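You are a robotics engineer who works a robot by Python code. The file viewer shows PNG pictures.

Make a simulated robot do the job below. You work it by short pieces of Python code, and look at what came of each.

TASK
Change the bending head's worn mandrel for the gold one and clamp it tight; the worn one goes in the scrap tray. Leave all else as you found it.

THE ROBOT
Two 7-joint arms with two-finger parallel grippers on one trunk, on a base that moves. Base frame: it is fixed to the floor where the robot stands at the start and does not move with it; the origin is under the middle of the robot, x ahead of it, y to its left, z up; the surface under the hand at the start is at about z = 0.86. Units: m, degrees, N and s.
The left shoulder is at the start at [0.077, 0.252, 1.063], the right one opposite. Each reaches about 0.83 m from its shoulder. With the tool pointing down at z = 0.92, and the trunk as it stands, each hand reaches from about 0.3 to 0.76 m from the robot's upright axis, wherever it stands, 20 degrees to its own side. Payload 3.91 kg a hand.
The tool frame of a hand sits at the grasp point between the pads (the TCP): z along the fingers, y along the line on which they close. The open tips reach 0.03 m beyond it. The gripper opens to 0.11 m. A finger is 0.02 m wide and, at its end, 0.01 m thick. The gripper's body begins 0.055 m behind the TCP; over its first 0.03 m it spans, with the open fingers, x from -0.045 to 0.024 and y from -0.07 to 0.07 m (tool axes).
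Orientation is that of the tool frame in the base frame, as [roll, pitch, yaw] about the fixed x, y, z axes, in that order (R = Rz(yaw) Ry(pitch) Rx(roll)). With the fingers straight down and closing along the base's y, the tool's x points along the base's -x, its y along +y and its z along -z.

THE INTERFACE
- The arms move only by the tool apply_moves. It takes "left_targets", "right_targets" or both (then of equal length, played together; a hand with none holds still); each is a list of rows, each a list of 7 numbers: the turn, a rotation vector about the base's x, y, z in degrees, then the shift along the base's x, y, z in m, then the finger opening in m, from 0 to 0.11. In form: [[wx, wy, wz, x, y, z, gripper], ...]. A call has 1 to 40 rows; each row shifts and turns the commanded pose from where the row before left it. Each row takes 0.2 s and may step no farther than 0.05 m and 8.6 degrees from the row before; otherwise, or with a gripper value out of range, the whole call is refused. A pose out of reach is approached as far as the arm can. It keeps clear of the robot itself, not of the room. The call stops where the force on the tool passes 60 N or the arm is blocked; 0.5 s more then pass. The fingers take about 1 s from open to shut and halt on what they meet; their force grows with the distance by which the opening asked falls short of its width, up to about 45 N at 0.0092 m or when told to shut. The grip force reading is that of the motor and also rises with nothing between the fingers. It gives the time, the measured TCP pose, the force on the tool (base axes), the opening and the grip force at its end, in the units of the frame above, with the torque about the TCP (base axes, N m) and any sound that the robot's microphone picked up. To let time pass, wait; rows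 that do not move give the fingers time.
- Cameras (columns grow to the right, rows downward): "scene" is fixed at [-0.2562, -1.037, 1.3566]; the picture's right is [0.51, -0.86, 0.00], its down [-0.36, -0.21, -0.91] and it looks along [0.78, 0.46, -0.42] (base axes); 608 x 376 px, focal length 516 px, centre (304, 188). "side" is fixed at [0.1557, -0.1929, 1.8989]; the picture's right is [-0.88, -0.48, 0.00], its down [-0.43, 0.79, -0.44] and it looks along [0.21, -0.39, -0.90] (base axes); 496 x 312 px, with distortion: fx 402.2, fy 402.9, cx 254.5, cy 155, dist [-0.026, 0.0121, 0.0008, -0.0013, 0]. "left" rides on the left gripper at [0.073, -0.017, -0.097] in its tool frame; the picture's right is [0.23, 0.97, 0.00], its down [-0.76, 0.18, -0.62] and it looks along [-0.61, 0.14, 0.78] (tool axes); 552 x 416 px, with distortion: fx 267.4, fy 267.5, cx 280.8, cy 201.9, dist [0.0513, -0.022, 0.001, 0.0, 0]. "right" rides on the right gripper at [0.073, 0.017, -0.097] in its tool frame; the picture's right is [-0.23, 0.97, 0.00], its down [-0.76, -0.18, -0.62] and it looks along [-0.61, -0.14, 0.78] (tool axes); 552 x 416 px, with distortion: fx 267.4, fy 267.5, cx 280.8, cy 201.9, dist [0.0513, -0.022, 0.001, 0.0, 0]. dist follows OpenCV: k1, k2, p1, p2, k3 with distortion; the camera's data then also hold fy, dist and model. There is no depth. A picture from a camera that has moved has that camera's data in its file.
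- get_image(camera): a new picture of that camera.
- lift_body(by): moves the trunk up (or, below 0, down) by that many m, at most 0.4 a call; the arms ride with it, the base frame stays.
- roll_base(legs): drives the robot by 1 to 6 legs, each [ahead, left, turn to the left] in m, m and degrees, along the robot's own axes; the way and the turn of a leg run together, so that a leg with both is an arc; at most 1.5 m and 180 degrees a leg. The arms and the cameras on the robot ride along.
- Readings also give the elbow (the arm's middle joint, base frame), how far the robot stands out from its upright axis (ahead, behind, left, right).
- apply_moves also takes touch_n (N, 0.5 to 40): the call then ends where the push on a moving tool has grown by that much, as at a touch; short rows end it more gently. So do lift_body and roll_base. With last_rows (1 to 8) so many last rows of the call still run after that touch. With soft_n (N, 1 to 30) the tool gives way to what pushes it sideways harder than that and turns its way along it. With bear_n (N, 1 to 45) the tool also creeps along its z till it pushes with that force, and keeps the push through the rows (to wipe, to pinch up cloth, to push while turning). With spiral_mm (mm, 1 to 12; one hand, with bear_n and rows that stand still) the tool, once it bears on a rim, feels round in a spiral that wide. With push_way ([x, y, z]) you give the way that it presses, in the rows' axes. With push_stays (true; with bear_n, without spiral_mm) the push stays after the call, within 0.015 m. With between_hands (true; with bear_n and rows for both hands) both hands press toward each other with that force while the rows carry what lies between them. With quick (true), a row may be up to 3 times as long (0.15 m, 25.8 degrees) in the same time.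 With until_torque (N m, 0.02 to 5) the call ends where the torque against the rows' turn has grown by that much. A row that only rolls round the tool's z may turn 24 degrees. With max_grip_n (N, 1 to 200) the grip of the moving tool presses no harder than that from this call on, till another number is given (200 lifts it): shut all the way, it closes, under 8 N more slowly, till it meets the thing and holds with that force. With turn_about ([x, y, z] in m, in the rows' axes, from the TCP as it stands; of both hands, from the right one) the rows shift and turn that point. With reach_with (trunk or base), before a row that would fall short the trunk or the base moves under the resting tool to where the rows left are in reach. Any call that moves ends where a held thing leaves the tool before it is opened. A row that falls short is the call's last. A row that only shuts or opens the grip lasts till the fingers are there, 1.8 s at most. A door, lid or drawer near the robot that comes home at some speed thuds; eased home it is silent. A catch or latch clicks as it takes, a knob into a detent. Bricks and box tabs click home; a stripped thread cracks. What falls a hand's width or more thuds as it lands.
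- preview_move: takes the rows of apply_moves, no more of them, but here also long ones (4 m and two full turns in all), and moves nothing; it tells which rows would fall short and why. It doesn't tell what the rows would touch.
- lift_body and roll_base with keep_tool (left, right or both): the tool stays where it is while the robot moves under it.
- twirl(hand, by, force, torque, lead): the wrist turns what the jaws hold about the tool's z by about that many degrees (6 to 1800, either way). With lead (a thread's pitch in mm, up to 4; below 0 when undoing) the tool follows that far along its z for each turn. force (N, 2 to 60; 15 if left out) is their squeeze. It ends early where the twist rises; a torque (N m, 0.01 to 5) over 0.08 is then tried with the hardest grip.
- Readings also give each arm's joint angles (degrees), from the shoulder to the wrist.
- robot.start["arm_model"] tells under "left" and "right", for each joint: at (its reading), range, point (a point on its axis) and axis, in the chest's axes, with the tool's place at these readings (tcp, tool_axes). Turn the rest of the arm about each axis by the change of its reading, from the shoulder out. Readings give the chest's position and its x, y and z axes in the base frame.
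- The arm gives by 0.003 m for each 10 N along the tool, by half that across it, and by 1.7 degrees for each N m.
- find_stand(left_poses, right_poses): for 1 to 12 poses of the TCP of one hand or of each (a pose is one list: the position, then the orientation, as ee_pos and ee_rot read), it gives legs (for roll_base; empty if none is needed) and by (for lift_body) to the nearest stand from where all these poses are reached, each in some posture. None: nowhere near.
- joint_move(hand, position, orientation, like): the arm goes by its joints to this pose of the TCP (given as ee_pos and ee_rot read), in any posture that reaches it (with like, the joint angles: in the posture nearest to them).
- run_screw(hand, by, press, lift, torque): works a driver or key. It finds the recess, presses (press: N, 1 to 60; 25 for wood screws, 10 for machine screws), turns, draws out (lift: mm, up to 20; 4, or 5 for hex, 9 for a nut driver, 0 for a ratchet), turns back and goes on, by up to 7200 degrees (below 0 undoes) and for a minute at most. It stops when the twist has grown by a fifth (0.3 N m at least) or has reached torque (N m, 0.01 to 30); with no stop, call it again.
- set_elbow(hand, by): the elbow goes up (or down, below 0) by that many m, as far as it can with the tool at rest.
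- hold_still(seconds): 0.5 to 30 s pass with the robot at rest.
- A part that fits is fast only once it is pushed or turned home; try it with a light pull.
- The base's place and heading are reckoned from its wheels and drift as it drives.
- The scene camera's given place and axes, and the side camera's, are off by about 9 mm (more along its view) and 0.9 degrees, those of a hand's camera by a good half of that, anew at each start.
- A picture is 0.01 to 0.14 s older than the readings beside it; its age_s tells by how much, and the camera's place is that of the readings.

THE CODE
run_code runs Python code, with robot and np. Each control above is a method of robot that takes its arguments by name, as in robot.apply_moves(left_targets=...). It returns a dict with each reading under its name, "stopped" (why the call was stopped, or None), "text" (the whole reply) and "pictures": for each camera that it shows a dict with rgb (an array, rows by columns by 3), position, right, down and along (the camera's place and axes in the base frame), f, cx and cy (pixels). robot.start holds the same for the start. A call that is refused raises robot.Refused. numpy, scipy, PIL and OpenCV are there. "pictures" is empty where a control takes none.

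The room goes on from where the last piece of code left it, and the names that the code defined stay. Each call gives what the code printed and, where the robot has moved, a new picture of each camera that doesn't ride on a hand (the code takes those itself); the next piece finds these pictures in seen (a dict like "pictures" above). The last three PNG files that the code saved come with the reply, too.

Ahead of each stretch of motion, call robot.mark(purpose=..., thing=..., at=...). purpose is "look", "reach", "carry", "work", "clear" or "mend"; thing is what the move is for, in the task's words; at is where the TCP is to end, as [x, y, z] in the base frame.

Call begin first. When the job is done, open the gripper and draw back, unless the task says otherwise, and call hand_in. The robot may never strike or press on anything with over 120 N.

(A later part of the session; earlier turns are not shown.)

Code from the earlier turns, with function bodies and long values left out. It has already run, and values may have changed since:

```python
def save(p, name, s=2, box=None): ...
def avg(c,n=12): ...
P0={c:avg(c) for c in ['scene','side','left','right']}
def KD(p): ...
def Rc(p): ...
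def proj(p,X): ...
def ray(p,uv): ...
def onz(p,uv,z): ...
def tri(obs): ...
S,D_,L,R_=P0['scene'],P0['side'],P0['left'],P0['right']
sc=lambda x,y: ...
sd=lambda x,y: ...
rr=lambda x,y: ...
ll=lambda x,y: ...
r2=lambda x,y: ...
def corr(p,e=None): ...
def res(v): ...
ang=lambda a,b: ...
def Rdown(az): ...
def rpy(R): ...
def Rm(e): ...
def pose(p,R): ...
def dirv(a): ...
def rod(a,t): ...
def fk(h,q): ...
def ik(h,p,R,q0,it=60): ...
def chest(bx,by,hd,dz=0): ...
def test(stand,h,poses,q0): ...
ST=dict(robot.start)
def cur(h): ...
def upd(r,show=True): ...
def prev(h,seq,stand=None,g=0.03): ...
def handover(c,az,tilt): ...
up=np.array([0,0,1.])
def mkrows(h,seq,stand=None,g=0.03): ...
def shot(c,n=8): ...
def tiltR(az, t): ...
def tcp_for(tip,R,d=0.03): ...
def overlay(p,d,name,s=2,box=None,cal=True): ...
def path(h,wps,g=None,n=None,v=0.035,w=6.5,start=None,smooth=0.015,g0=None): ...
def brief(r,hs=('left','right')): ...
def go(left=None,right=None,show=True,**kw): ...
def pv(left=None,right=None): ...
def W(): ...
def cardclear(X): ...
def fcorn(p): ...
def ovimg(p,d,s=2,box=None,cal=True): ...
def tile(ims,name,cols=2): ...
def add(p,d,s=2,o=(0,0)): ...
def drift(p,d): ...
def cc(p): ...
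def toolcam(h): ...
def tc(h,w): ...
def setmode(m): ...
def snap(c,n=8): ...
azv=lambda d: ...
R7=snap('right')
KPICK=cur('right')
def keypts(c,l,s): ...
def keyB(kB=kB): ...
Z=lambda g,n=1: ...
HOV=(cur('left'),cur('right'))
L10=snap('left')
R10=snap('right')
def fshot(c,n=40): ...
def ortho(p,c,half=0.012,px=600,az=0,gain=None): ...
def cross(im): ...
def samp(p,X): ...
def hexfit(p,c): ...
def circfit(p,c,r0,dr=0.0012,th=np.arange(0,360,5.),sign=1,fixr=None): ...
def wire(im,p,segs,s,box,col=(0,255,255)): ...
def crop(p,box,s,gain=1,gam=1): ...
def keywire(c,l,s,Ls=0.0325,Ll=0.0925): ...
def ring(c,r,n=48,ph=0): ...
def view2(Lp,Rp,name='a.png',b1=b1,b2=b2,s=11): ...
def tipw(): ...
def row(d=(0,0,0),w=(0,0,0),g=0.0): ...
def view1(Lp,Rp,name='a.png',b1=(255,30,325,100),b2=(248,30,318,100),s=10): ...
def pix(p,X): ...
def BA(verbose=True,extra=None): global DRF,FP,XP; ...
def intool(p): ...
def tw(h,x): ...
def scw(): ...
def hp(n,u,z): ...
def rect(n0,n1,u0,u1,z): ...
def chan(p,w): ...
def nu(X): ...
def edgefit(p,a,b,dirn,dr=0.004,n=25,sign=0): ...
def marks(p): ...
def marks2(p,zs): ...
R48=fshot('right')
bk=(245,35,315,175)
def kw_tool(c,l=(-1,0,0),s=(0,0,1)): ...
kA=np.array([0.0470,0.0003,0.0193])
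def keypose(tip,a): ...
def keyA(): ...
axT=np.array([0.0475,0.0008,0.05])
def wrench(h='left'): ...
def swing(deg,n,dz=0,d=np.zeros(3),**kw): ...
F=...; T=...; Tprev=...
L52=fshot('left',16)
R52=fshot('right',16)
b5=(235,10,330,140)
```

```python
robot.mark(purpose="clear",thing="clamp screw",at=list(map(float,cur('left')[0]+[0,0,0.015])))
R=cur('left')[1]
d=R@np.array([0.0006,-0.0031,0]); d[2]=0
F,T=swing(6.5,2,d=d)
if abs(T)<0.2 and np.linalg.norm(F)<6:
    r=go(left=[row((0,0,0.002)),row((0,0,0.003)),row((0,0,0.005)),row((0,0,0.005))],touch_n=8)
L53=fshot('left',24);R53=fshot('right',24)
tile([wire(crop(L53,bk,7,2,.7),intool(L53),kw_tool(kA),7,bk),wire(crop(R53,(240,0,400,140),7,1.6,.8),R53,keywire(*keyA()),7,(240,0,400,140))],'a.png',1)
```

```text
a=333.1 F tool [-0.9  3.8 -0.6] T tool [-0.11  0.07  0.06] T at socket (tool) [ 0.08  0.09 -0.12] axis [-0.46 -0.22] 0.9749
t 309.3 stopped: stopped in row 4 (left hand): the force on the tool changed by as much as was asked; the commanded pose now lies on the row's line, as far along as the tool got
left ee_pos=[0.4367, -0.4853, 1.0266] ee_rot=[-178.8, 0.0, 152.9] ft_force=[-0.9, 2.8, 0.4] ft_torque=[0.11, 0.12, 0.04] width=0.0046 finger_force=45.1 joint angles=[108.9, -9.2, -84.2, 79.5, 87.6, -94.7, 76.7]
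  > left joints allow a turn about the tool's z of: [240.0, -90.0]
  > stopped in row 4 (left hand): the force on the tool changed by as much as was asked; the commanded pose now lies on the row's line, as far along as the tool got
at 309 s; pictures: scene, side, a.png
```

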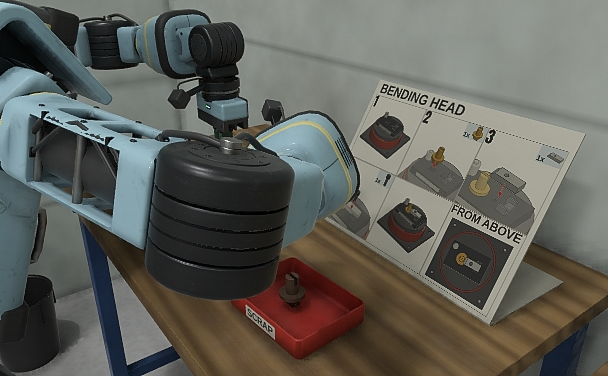

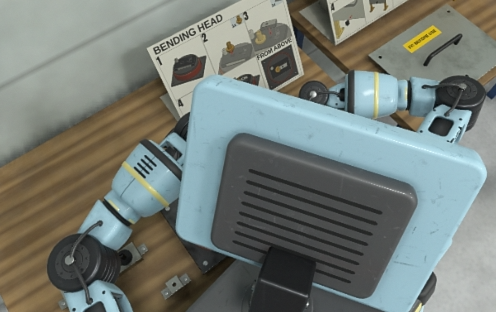

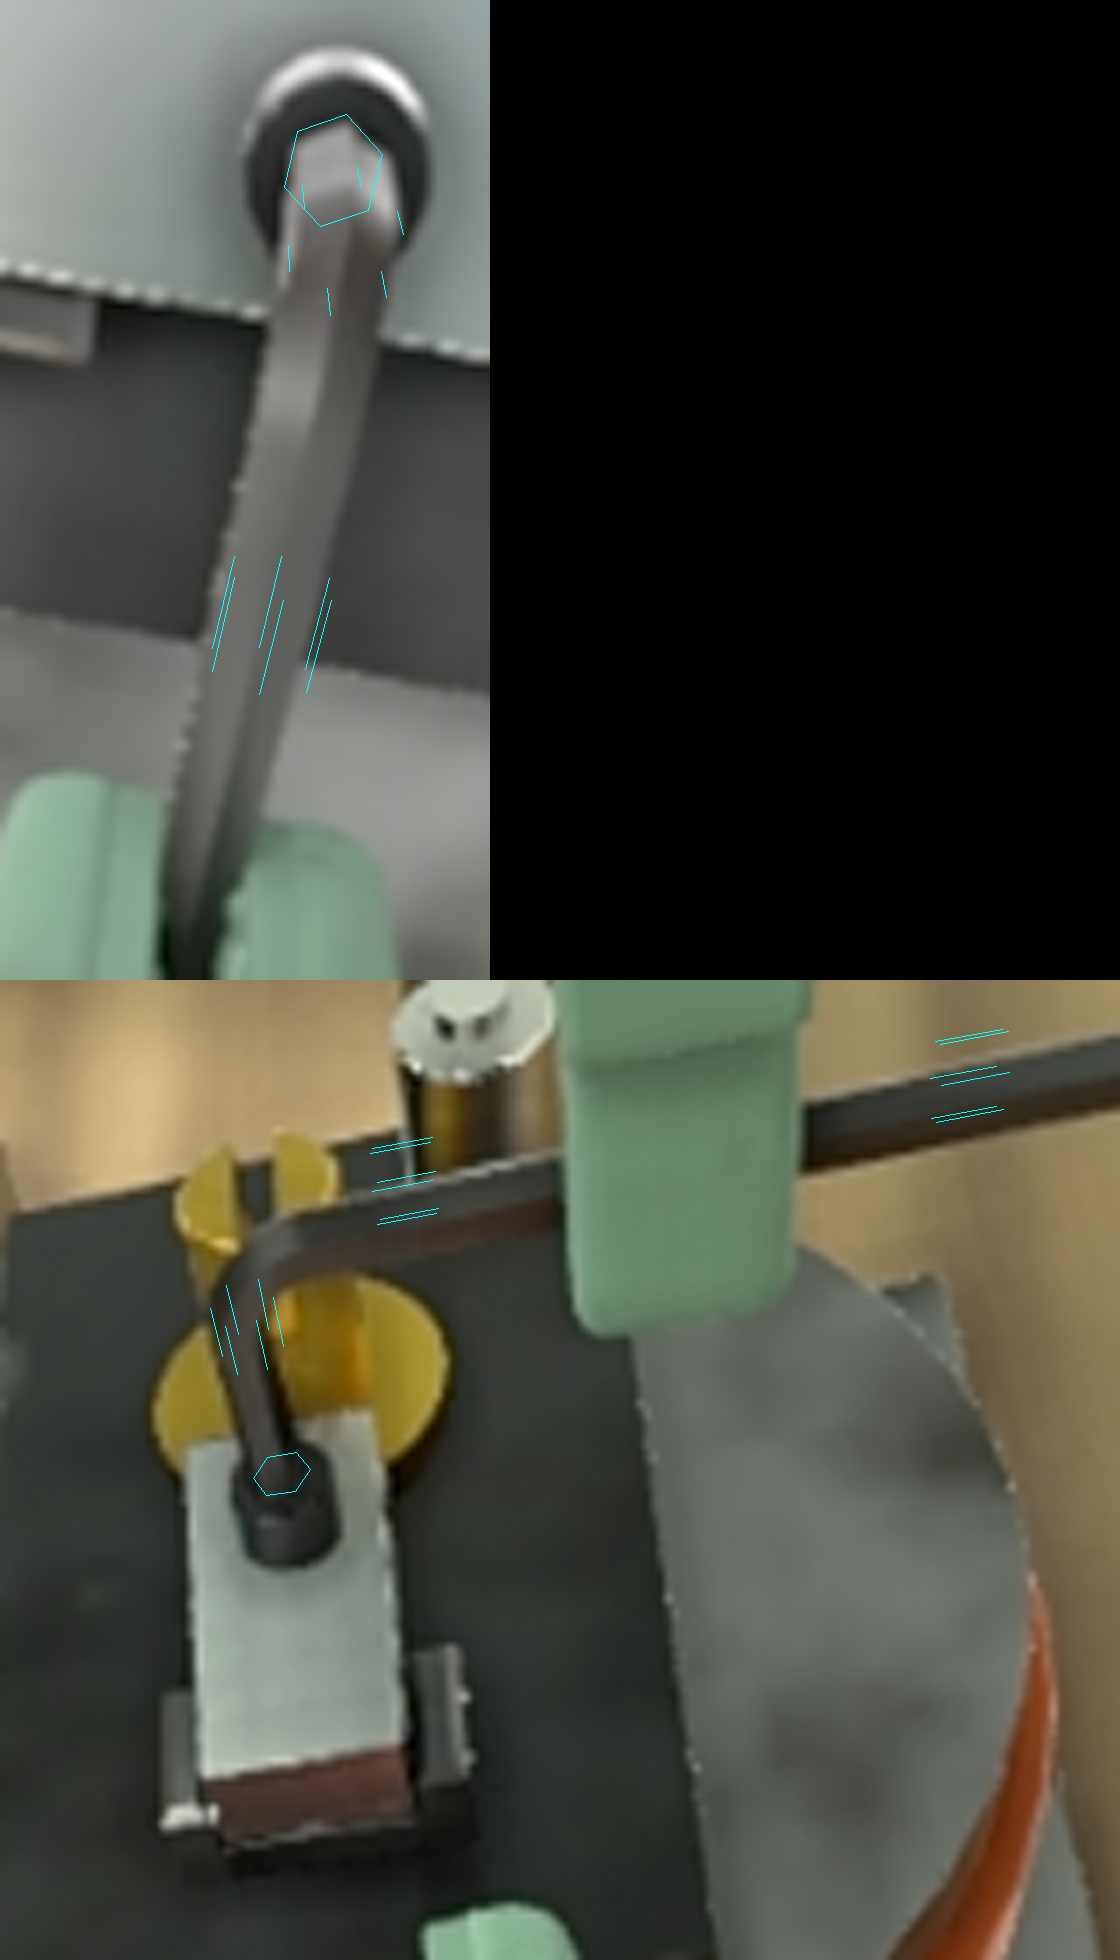

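```python
R=cur('left')[1]; wrench()
w=np.array([0,0,2.0])+R@np.array([0,1.2,0])
go(left=[row((-0.0001,0.0004,0),w)]+Z(0.0,2),turn_about=list(map(float,R@axT)),show=False); F,T=wrench(); print(ST['left_mean force'])
if abs(T)<0.15:
    r=go(left=[row((0,0,0.001))]*6+[row((0,0,0.002)),row((0,0,0.004))],touch_n=7); wrench()
L53=fshot('left',24);R53=fshot('right',24)
tile([wire(crop(L53,bk,5,2,.7),intool(L53),kw_tool(kA),5,bk),wire(crop(R53,(240,0,400,140),5,1.6,.8),R53,keywire(*keyA()),5,(240,0,400,140))],'a.png',2)
```

```text
a=332.9 F tool [ 2.1  2.1 -0.4] T tool [-0.04  0.16 -0.04] T at socket (tool) [ 0.06  0.03 -0.14] axis [-0.58  0.04] 0.9766
a=334.9 F tool [ 1.1  1.7 -1.5] T tool [-0.14  0.09  0.16] T at socket (tool) [-0.05 -0.04  0.08] axis [-0.34 -1.75] 0.9772
[0.0, 2.54, 0.89]
t 312.0 stopped: None
left ee_pos=[0.4371, -0.4862, 1.0368] ee_rot=[-178.5, -0.9, 155.2] ft_force=[-0.9, 0.9, -0.2] ft_torque=[0.0, -0.02, 0.04] width=0.0046 finger_force=45.3 joint angles=[109.4, -9.4, -82.8, 78.5, 88.8, -95.8, 78.0]
  > left joints allow a turn about the tool's z of: [250.0, -90.0]
a=335.2 F tool [1.2 0.4 0.2] T tool [-0.01 -0.02 -0.04] T at socket (tool) [ 0.01 -0.07 -0.06] axis [-0.69 -2.78] 0.9875
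at 312 s; pictures: scene, side, a.png
```

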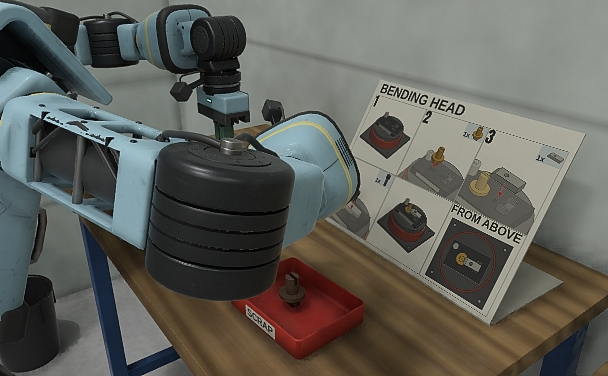

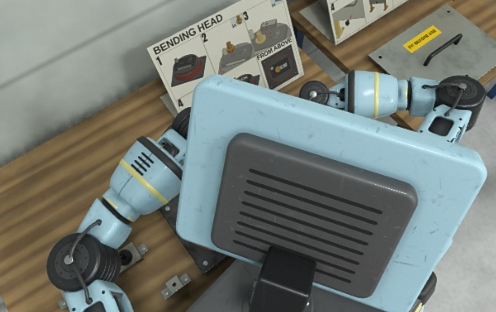

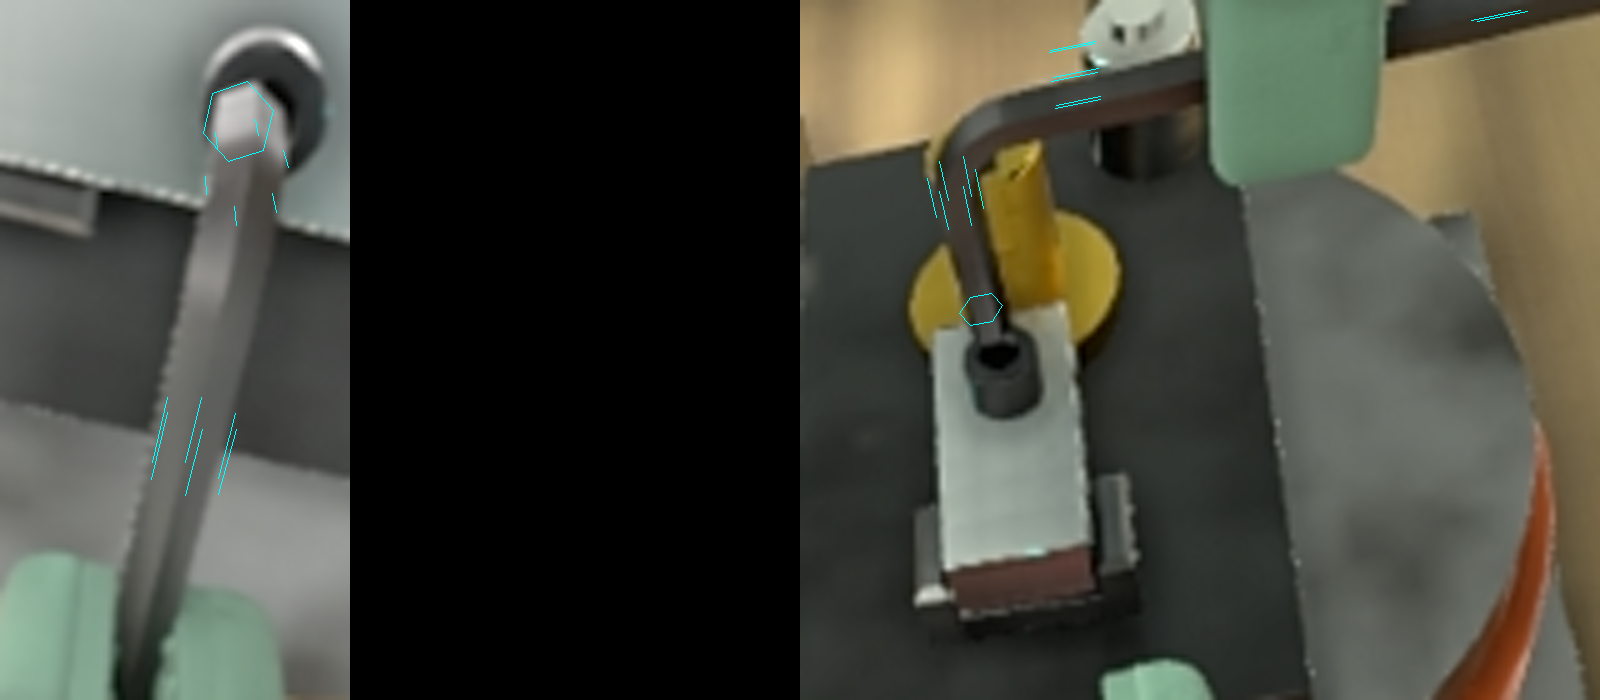

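```python
robot.mark(purpose="carry",thing="hex key",at=list(map(float,HOV[0][0])))
p,R=cur('left'); la=path('left',[(p+[0.002,0.003,0.03],R),HOV[0]],g=0.0,n=10)+Z(0.0,3)
pB,RB=HOV[1]
p,R=cur('right'); ra=Z(0.02,2)+path('right',[(p+[0.02,0.03,0.05],None),(pB-0.075*RB[:,2],RB),(pB-0.02*RB[:,2],RB)],g=0.02,n=11)
if pv(la,ra): go(la,ra)
R54=fshot('right',24);L54=fshot('left',24)
kA=np.array([0.0470,0.0002,0.0203]); sA=np.array([0,0,1.])
p,R=cur('right'); print(R.T@(keyA()[0]-p),R.T@keyA()[1],R.T@keyA()[2])
b6=(230,20,500,190); b7=(150,10,350,180)
tile([wire(crop(R54,b6,5),R54,keywire(*keyA()),5,b6),ovimg(L54,fcorn(R54),5,b7)],'a.png',1)
```

```text
every row is in reach
t 315.0 stopped: None
left ee_pos=[0.5503, -0.3426, 1.1013] ee_rot=[-139.6, -0.6, 165.1] ft_force=[-0.4, -0.8, 0.3] ft_torque=[0.02, -0.01, -0.01] width=0.0046 finger_force=44.9 joint angles=[94.9, 30.7, -60.3, 102.5, 96.7, -76.2, 68.0]
right ee_pos=[0.4878, -0.3941, 1.0985] ee_rot=[-179.6, -50.2, 74.6] ft_force=[0.1, -0.1, -0.9] ft_torque=[-0.01, 0.01, -0.01] width=0.0202 finger_force=0.1 joint angles=[89.3, 39.3, -59.0, 115.6, -81.3, 64.8, -20.1]
  > left joints allow a turn about the tool's z of: [240.0, -100.0]
  > right joints allow a turn about the tool's z of: [270.0, -150.0]
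[ 0.0244 -0.0001  0.0485] [-0.0025  1.      0.0064] [-0.9999 -0.0024 -0.0105]
at 315 s; pictures: scene, side, a.png
```

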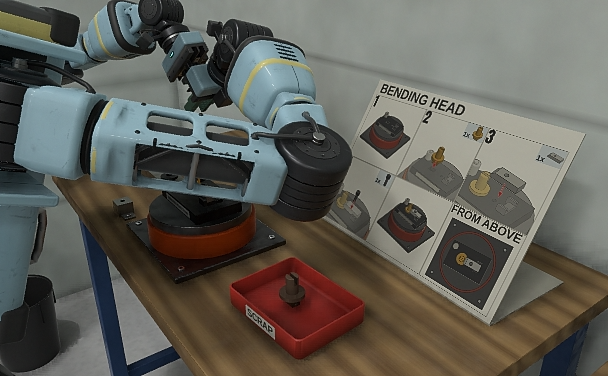

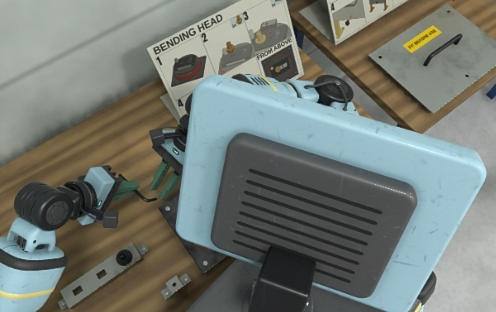

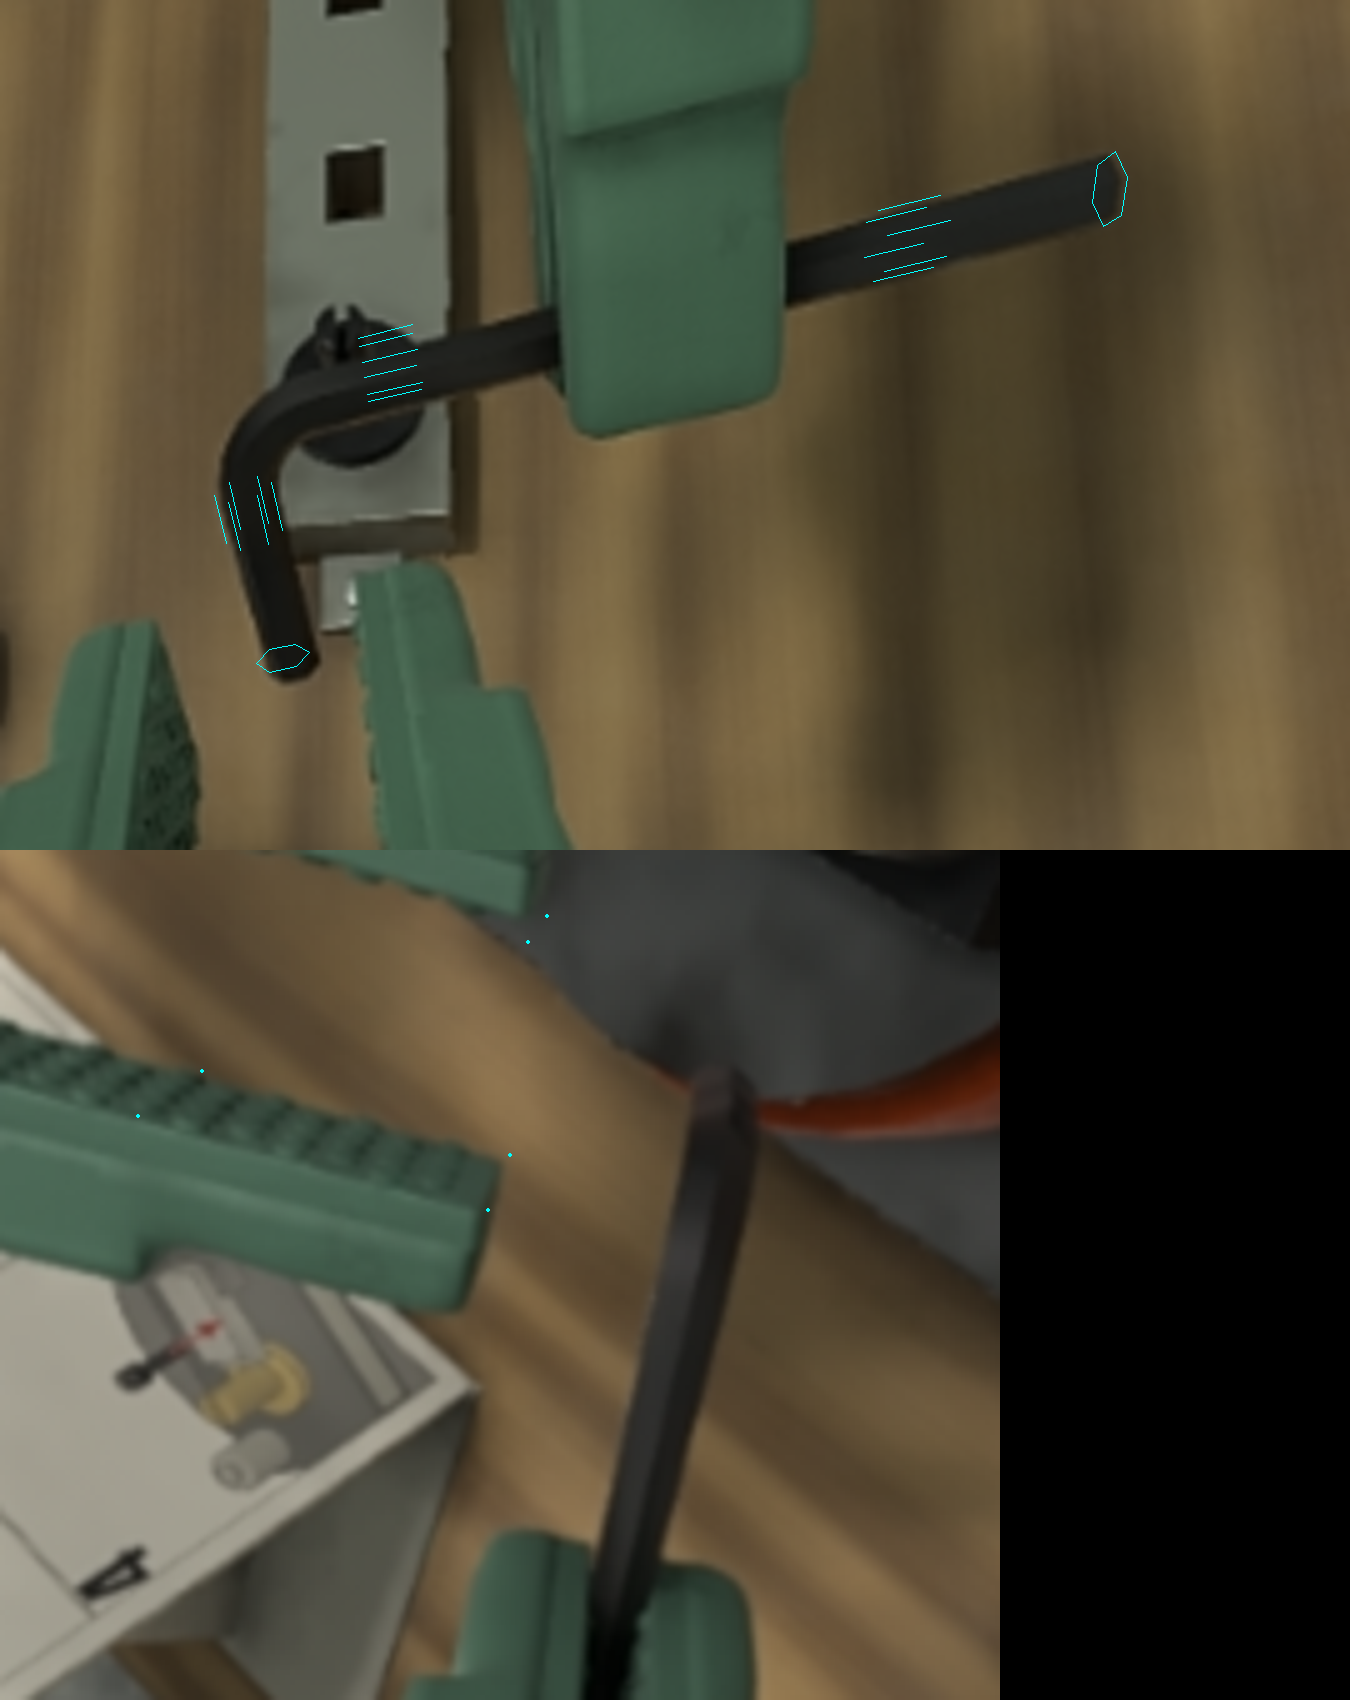

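```python
p,R=cur('right'); tg=p+R@np.array([-0.001,0.0006,0.0237])
robot.mark(purpose="reach",thing="hex key",at=list(map(float,tg)))
go(right=path('right',[(tg,R@rod(up,np.radians(-1.0)))],g=0.018,n=4),show=False)
L55=fshot('left',16)
go(right=Z(0.0,3),max_grip_n=20)
R56=fshot('right',16);L56=fshot('left',16)
tile([crop(L10,(220,20,330,120),6),crop(L56,(220,20,330,120),6),crop(R10,(240,80,350,180),6),crop(R56,(240,80,350,180),6)],'a.png',2)
```

```text
t 317.5 stopped: None
right ee_pos=[0.4915, -0.3777, 1.082] ee_rot=[179.4, -50.1, 76.2] ft_force=[-0.3, -0.1, -0.3] ft_torque=[-0.03, -0.01, -0.04] width=0.0059 finger_force=18.5 joint angles=[88.2, 36.9, -60.7, 114.8, -84.2, 63.4, -20.5]
  > left_mean force: [0.13, 0.01, 0.08]
  > right_mean force: [0.18, -0.15, -0.02]
  > right joints allow a turn about the tool's z of: [190.0, -150.0]
at 318 s; pictures: scene, side, a.png
```

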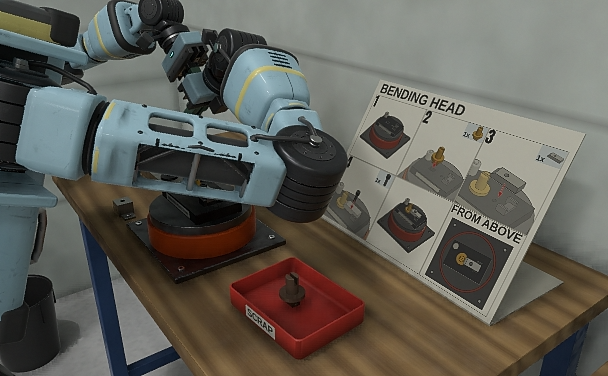

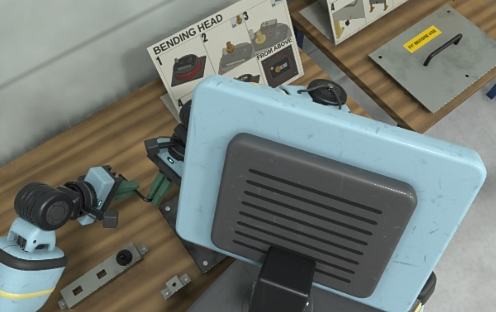

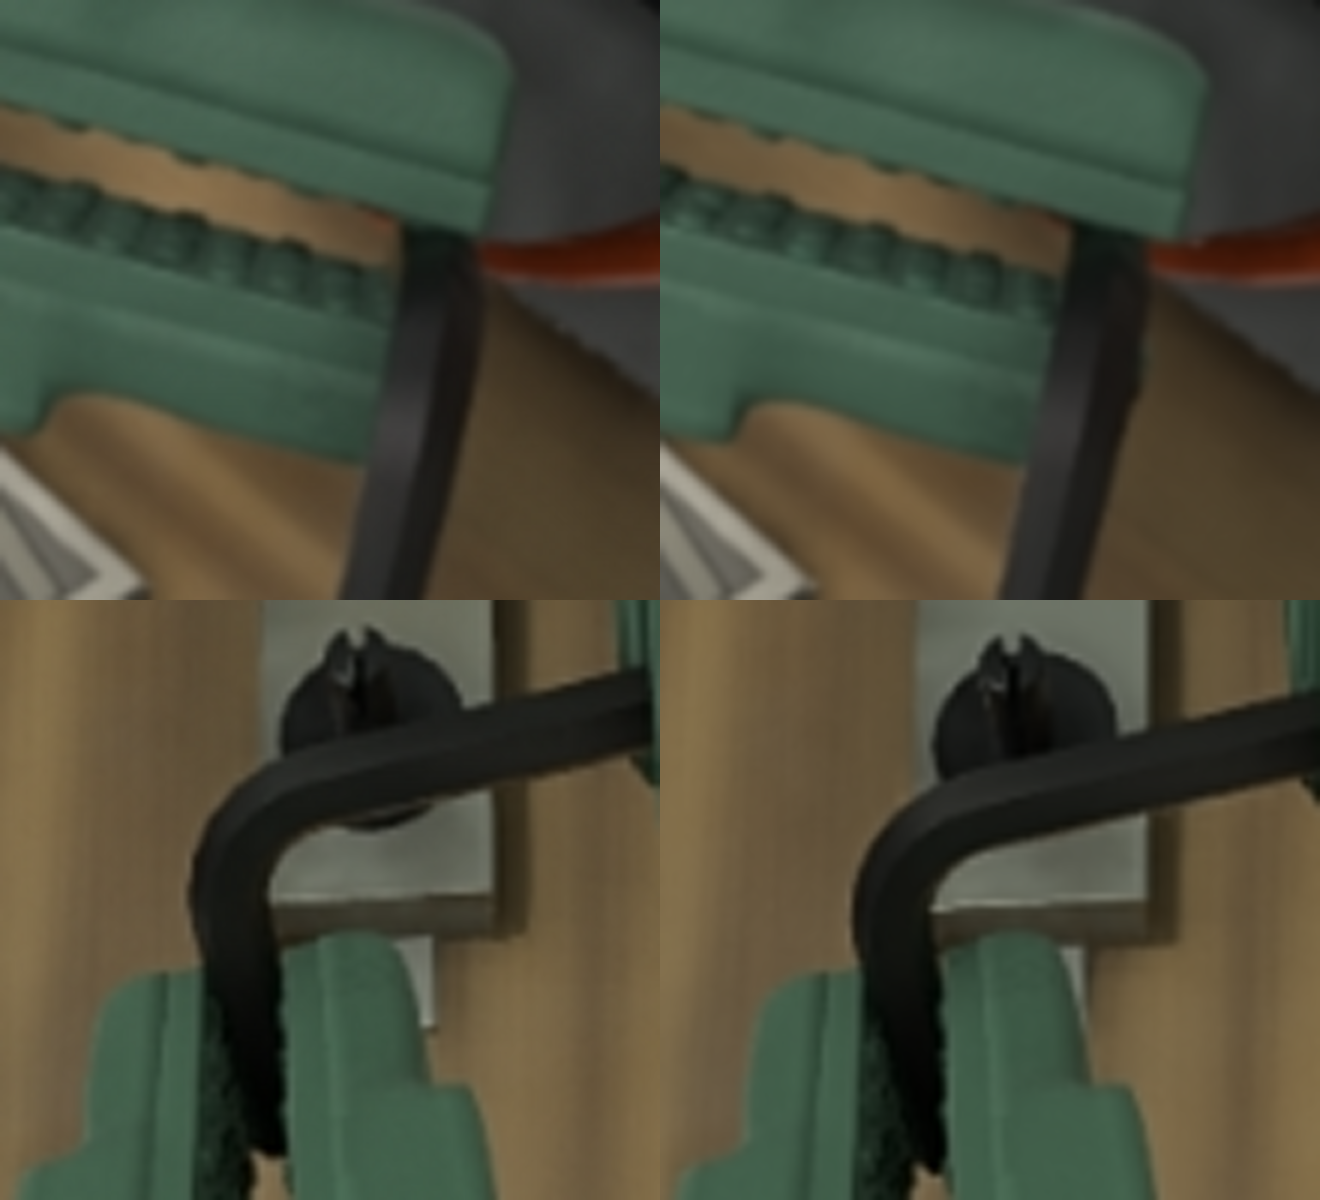

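```python
p,R=cur('left'); lend=np.array([0.52,-0.17,1.19])
robot.mark(purpose="clear",thing="hex key",at=list(map(float,lend)))
la=Z(0.02,1)+path('left',[(p-0.05*R[:,2],R),(lend,R)],g=0.03)
if pv(left=la): go(left=la)
robot.mark(purpose="carry",thing="hex key",at=list(map(float,KPICK[0])))
p,R=cur('right')
ra=path('right',[(KPICK[0]+[-0.015,0.012,0.09],KPICK[1]),(KPICK[0]+[0,0,0.007],KPICK[1])],g=0.0)
if pv(right=ra):
    go(right=ra,show=False)
    r=go(right=[row((0,0,-0.0012))]*11,touch_n=3)
R57=fshot('right',16)
tile([crop(R7,(220,20,520,220),3),crop(R57,(220,20,520,220),3)],'a.png',1)
```

```text
every row is in reach
t 320.0 stopped: None
left ee_pos=[0.5178, -0.1716, 1.1895] ee_rot=[-139.6, -0.6, 165.2] ft_force=[-0.7, -0.2, -0.8] ft_torque=[0.02, 0.02, 0.01] width=0.0296 finger_force=0.0 joint angles=[96.5, 56.0, -45.7, 116.2, 117.5, -86.7, 65.0]
  > left joints allow a turn about the tool's z of: [240.0, -110.0]
every row is in reach
t 325.4 stopped: stopped in row 9 (right hand): the force on the tool changed by as much as was asked; the commanded pose now lies on the row's line, as far along as the tool got
right ee_pos=[0.6609, -0.5134, 0.89] ee_rot=[179.6, 0.0, 84.9] ft_force=[0.6, -0.3, -0.1] ft_torque=[-0.06, 0.01, 0.01] width=0.0059 finger_force=18.7 joint angles=[97.5, 8.7, -85.0, 46.7, -101.4, 83.1, -61.9]
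  > right joints allow a turn about the tool's z of: [240.0, -110.0]
  > stopped in row 9 (right hand): the force on the tool changed by as much as was asked; the commanded pose now lies on the row's line, as far along as the tool got
at 325 s; pictures: scene, side, a.png
```

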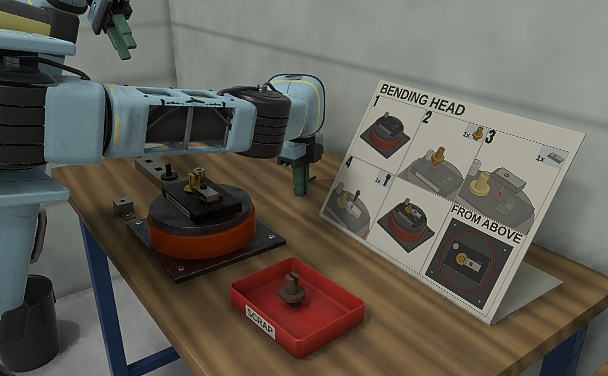

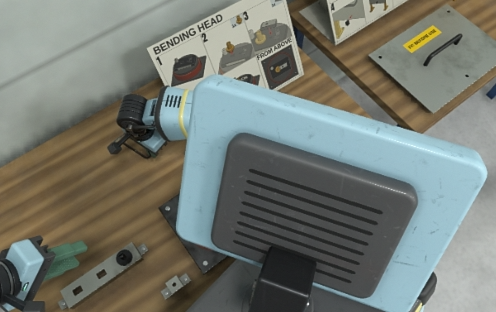

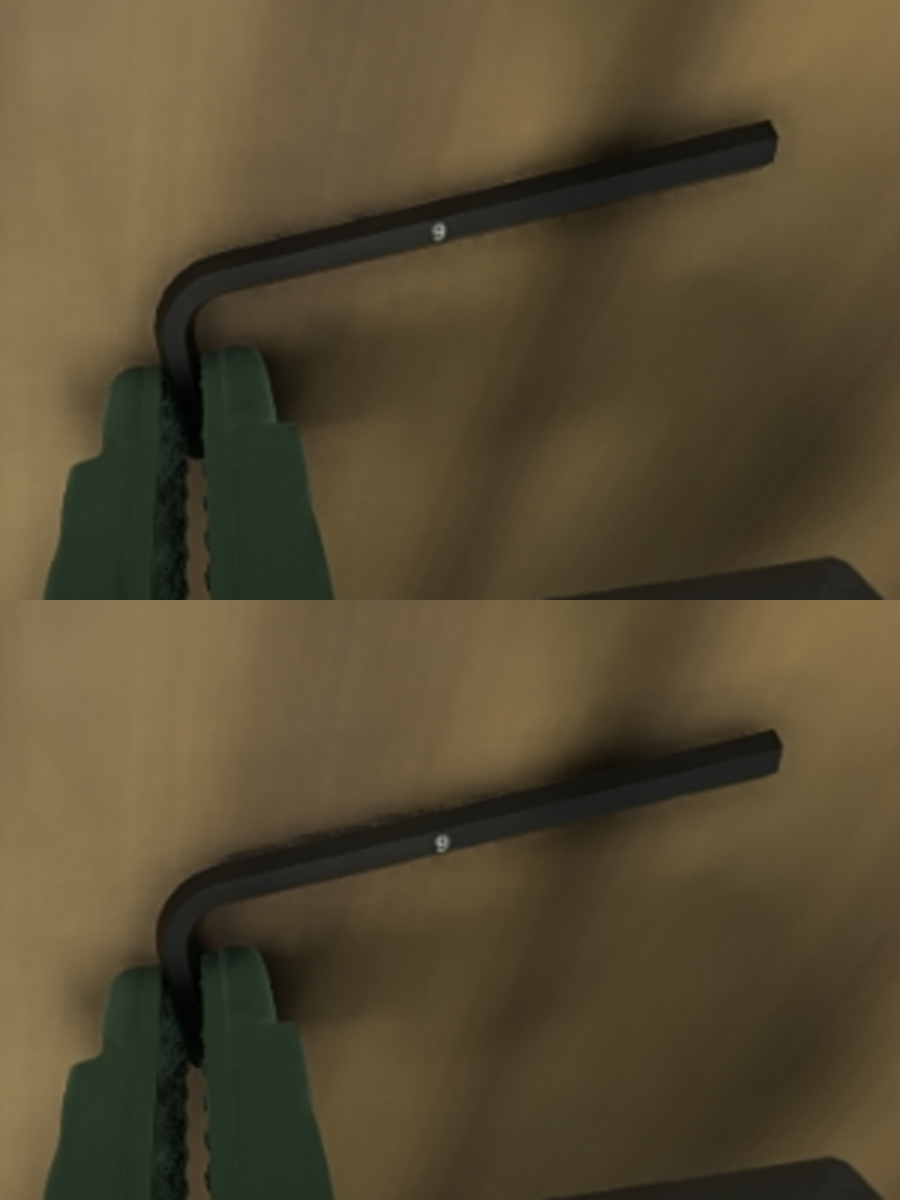

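```python
rend=np.array([0.45,-0.53,1.16])
robot.mark(purpose="clear",thing="hex key",at=list(map(float,rend)))
p,R=cur('right')
ra=Z(0.02,1)+path('right',[(p+[-0.003,0,0.06],R),(rend,tiltR(80,30))],g=0.02)
for i in range(3,len(ra)): ra[i][6]=0.09
la=Z(0.09,len(ra))
if pv(la,ra): go(la,ra)
R58=fshot('right',24);S58=fshot('scene',16);D58=fshot('side',8)
tile([crop(S,(100,135,380,370),4,1.2,.9),crop(S58,(100,135,380,370),4,1.2,.9)],'a.png',1)
tile([ortho(P0['right'],hp(0,0.02,0.968),0.07,700,66.07,gain=1.3),ortho(R58,hp(0,0.02,0.968),0.07,700,66.07,gain=1.3),crop(D_,(50,130,225,305),4),crop(D58,(50,130,225,305),4)],'b.png',2)
```

```text
every row is in reach
t 329.1 stopped: None
left ee_pos=[0.5179, -0.1715, 1.1897] ee_rot=[-139.6, -0.7, 165.2] ft_force=[0.2, -0.5, -0.4] ft_torque=[-0.01, 0.01, 0.03] width=0.09 finger_force=0.0 joint angles=[96.6, 55.9, -45.7, 116.1, 117.5, -86.7, 65.0]
right ee_pos=[0.4492, -0.5297, 1.1609] ee_rot=[179.9, -29.8, 80.4] ft_force=[0.0, 0.4, 0.0] ft_torque=[-0.01, -0.01, -0.02] width=0.0899 finger_force=0.0 joint angles=[104.1, 50.7, -57.9, 110.2, -67.3, 91.6, -31.4]
  > left joints allow a turn about the tool's z of: [240.0, -110.0]
  > right joints allow a turn about the tool's z of: [210.0, -140.0]
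at 329 s; pictures: scene, side, a.png, b.png
```

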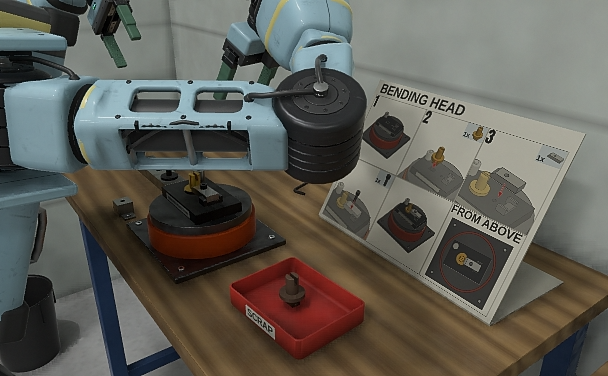

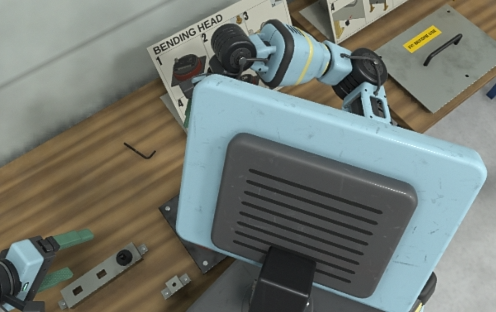

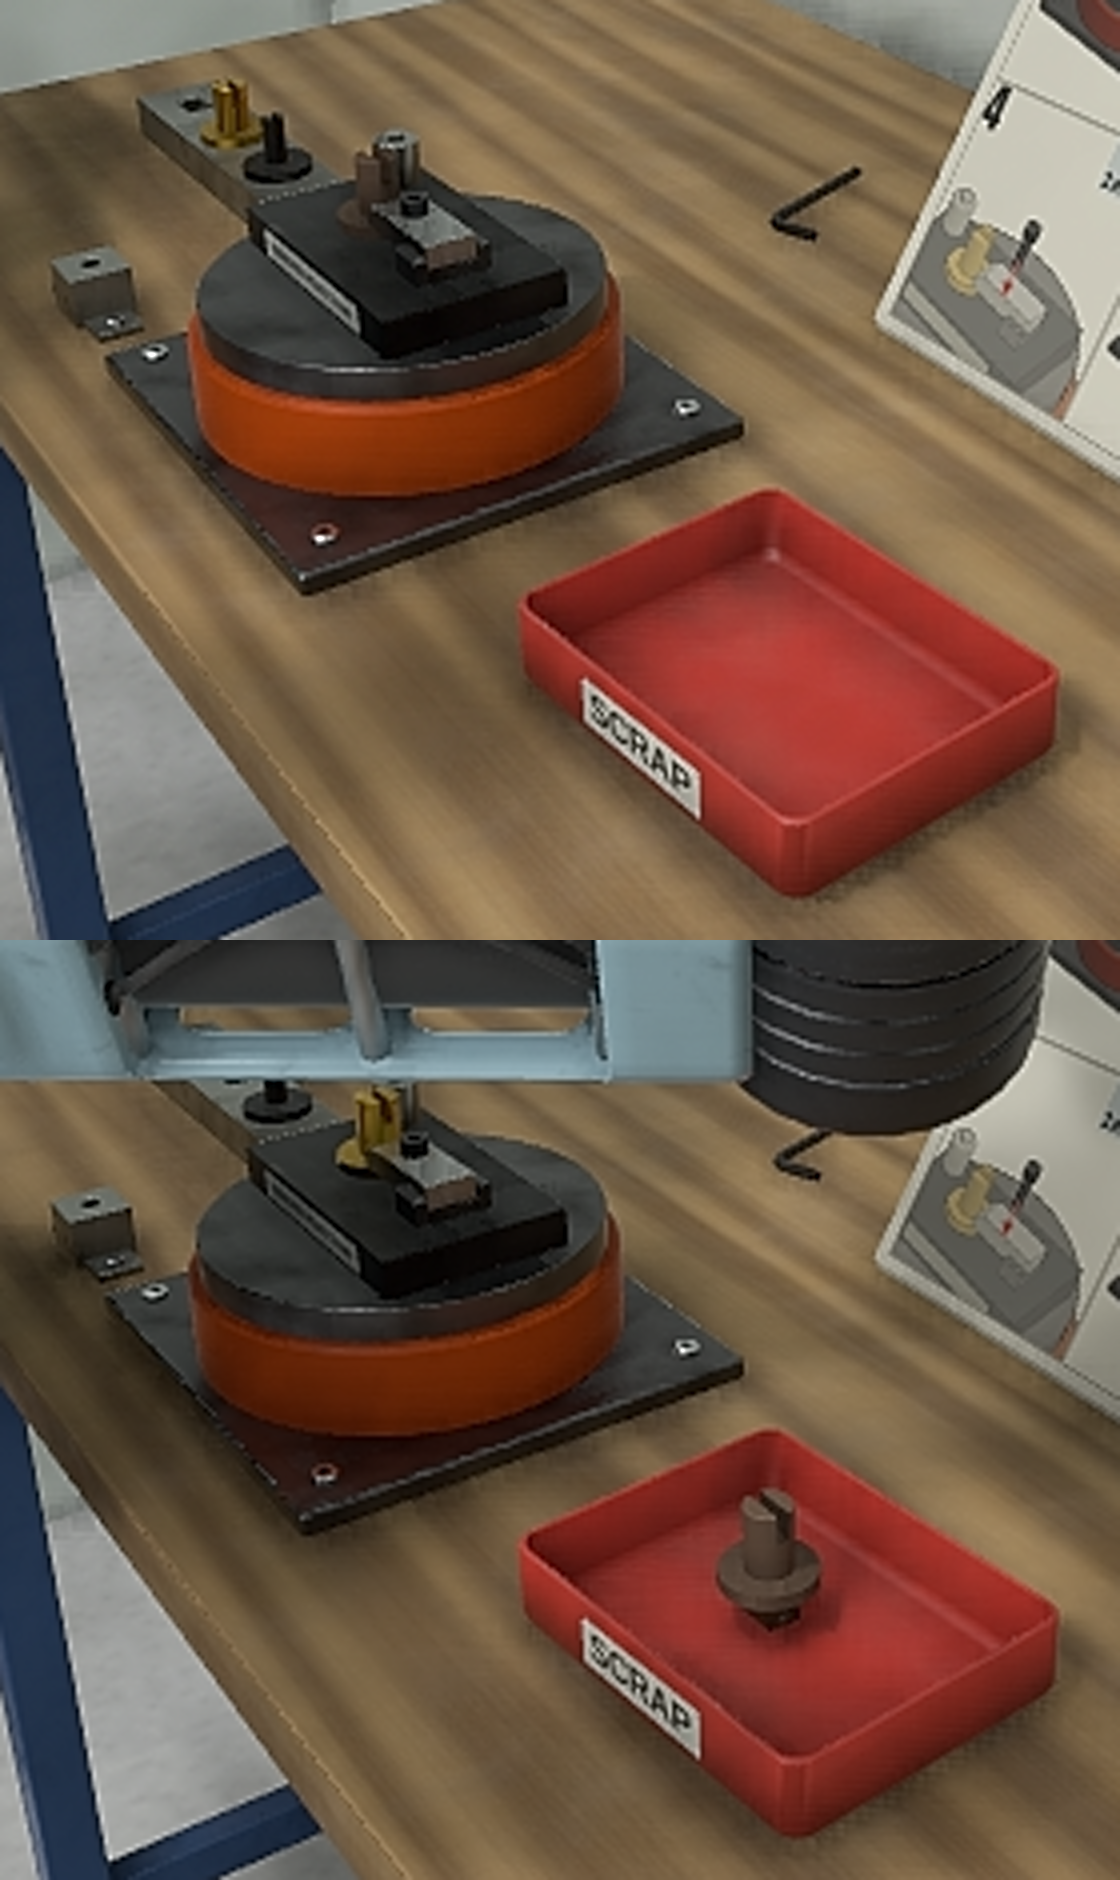

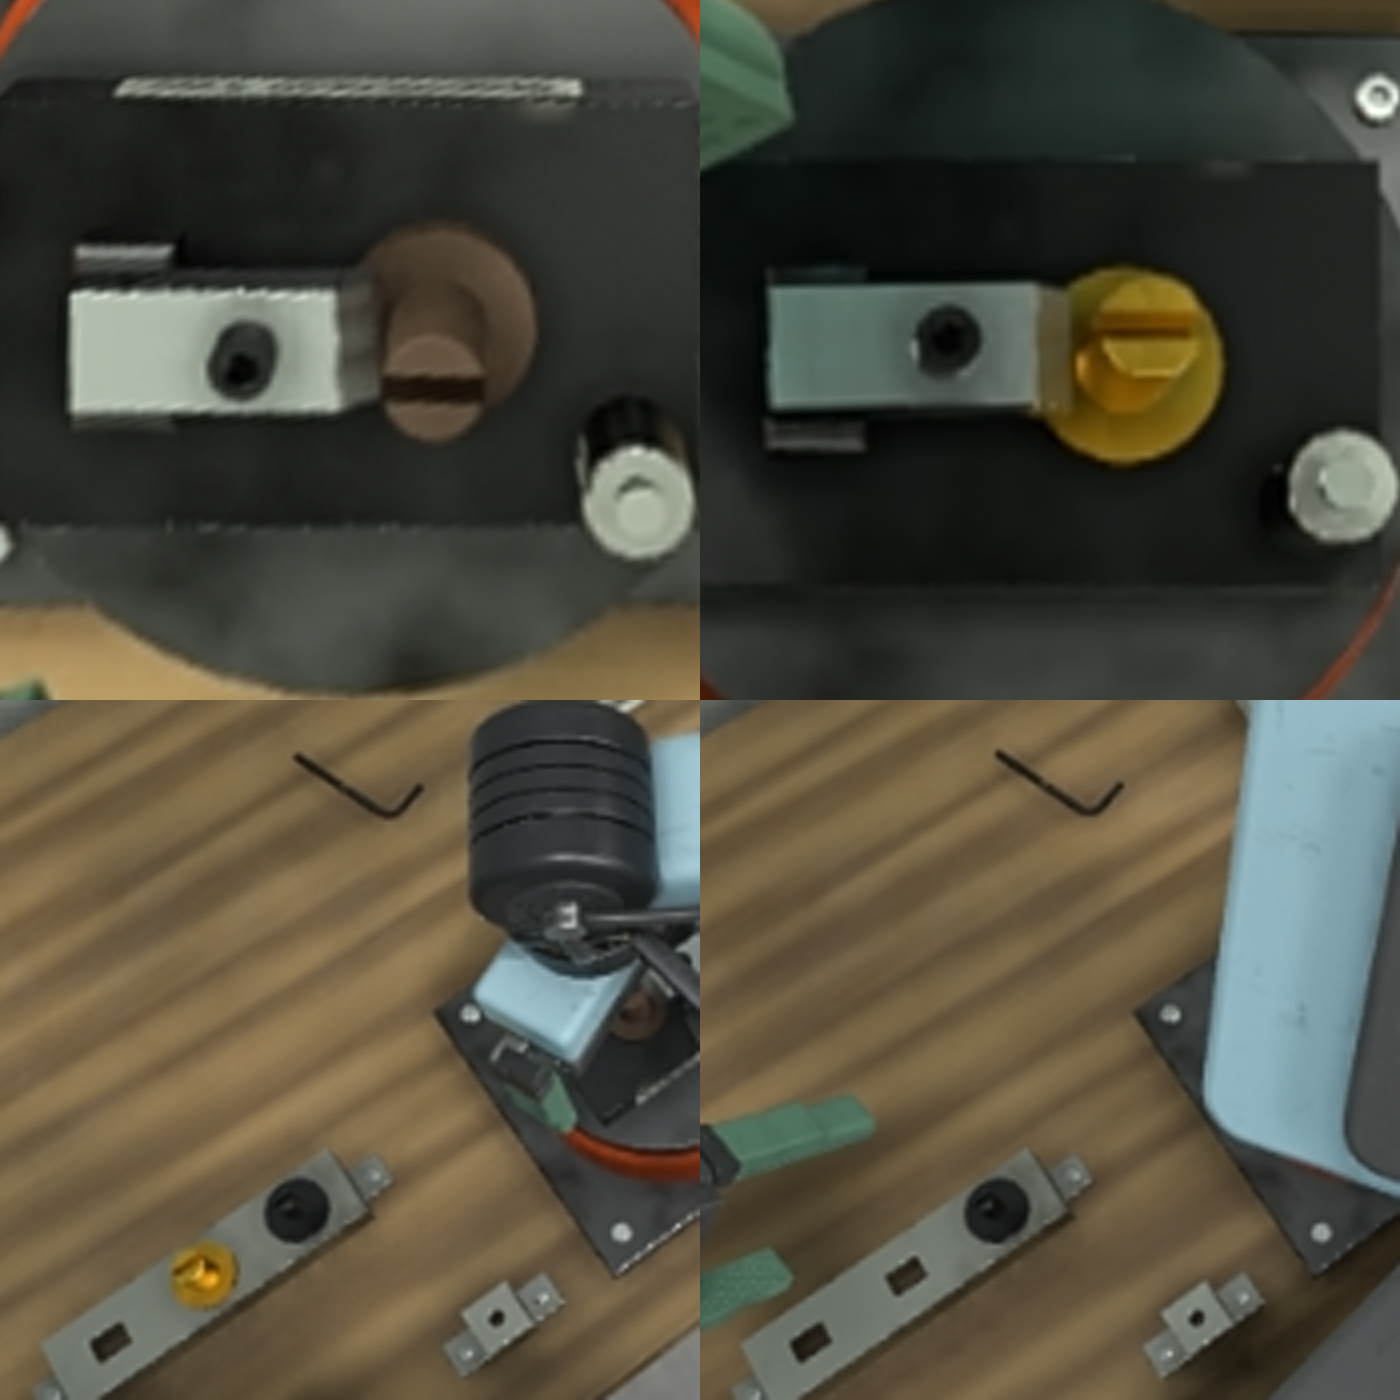

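Request:
hand_in()

```text
Handed in.
```

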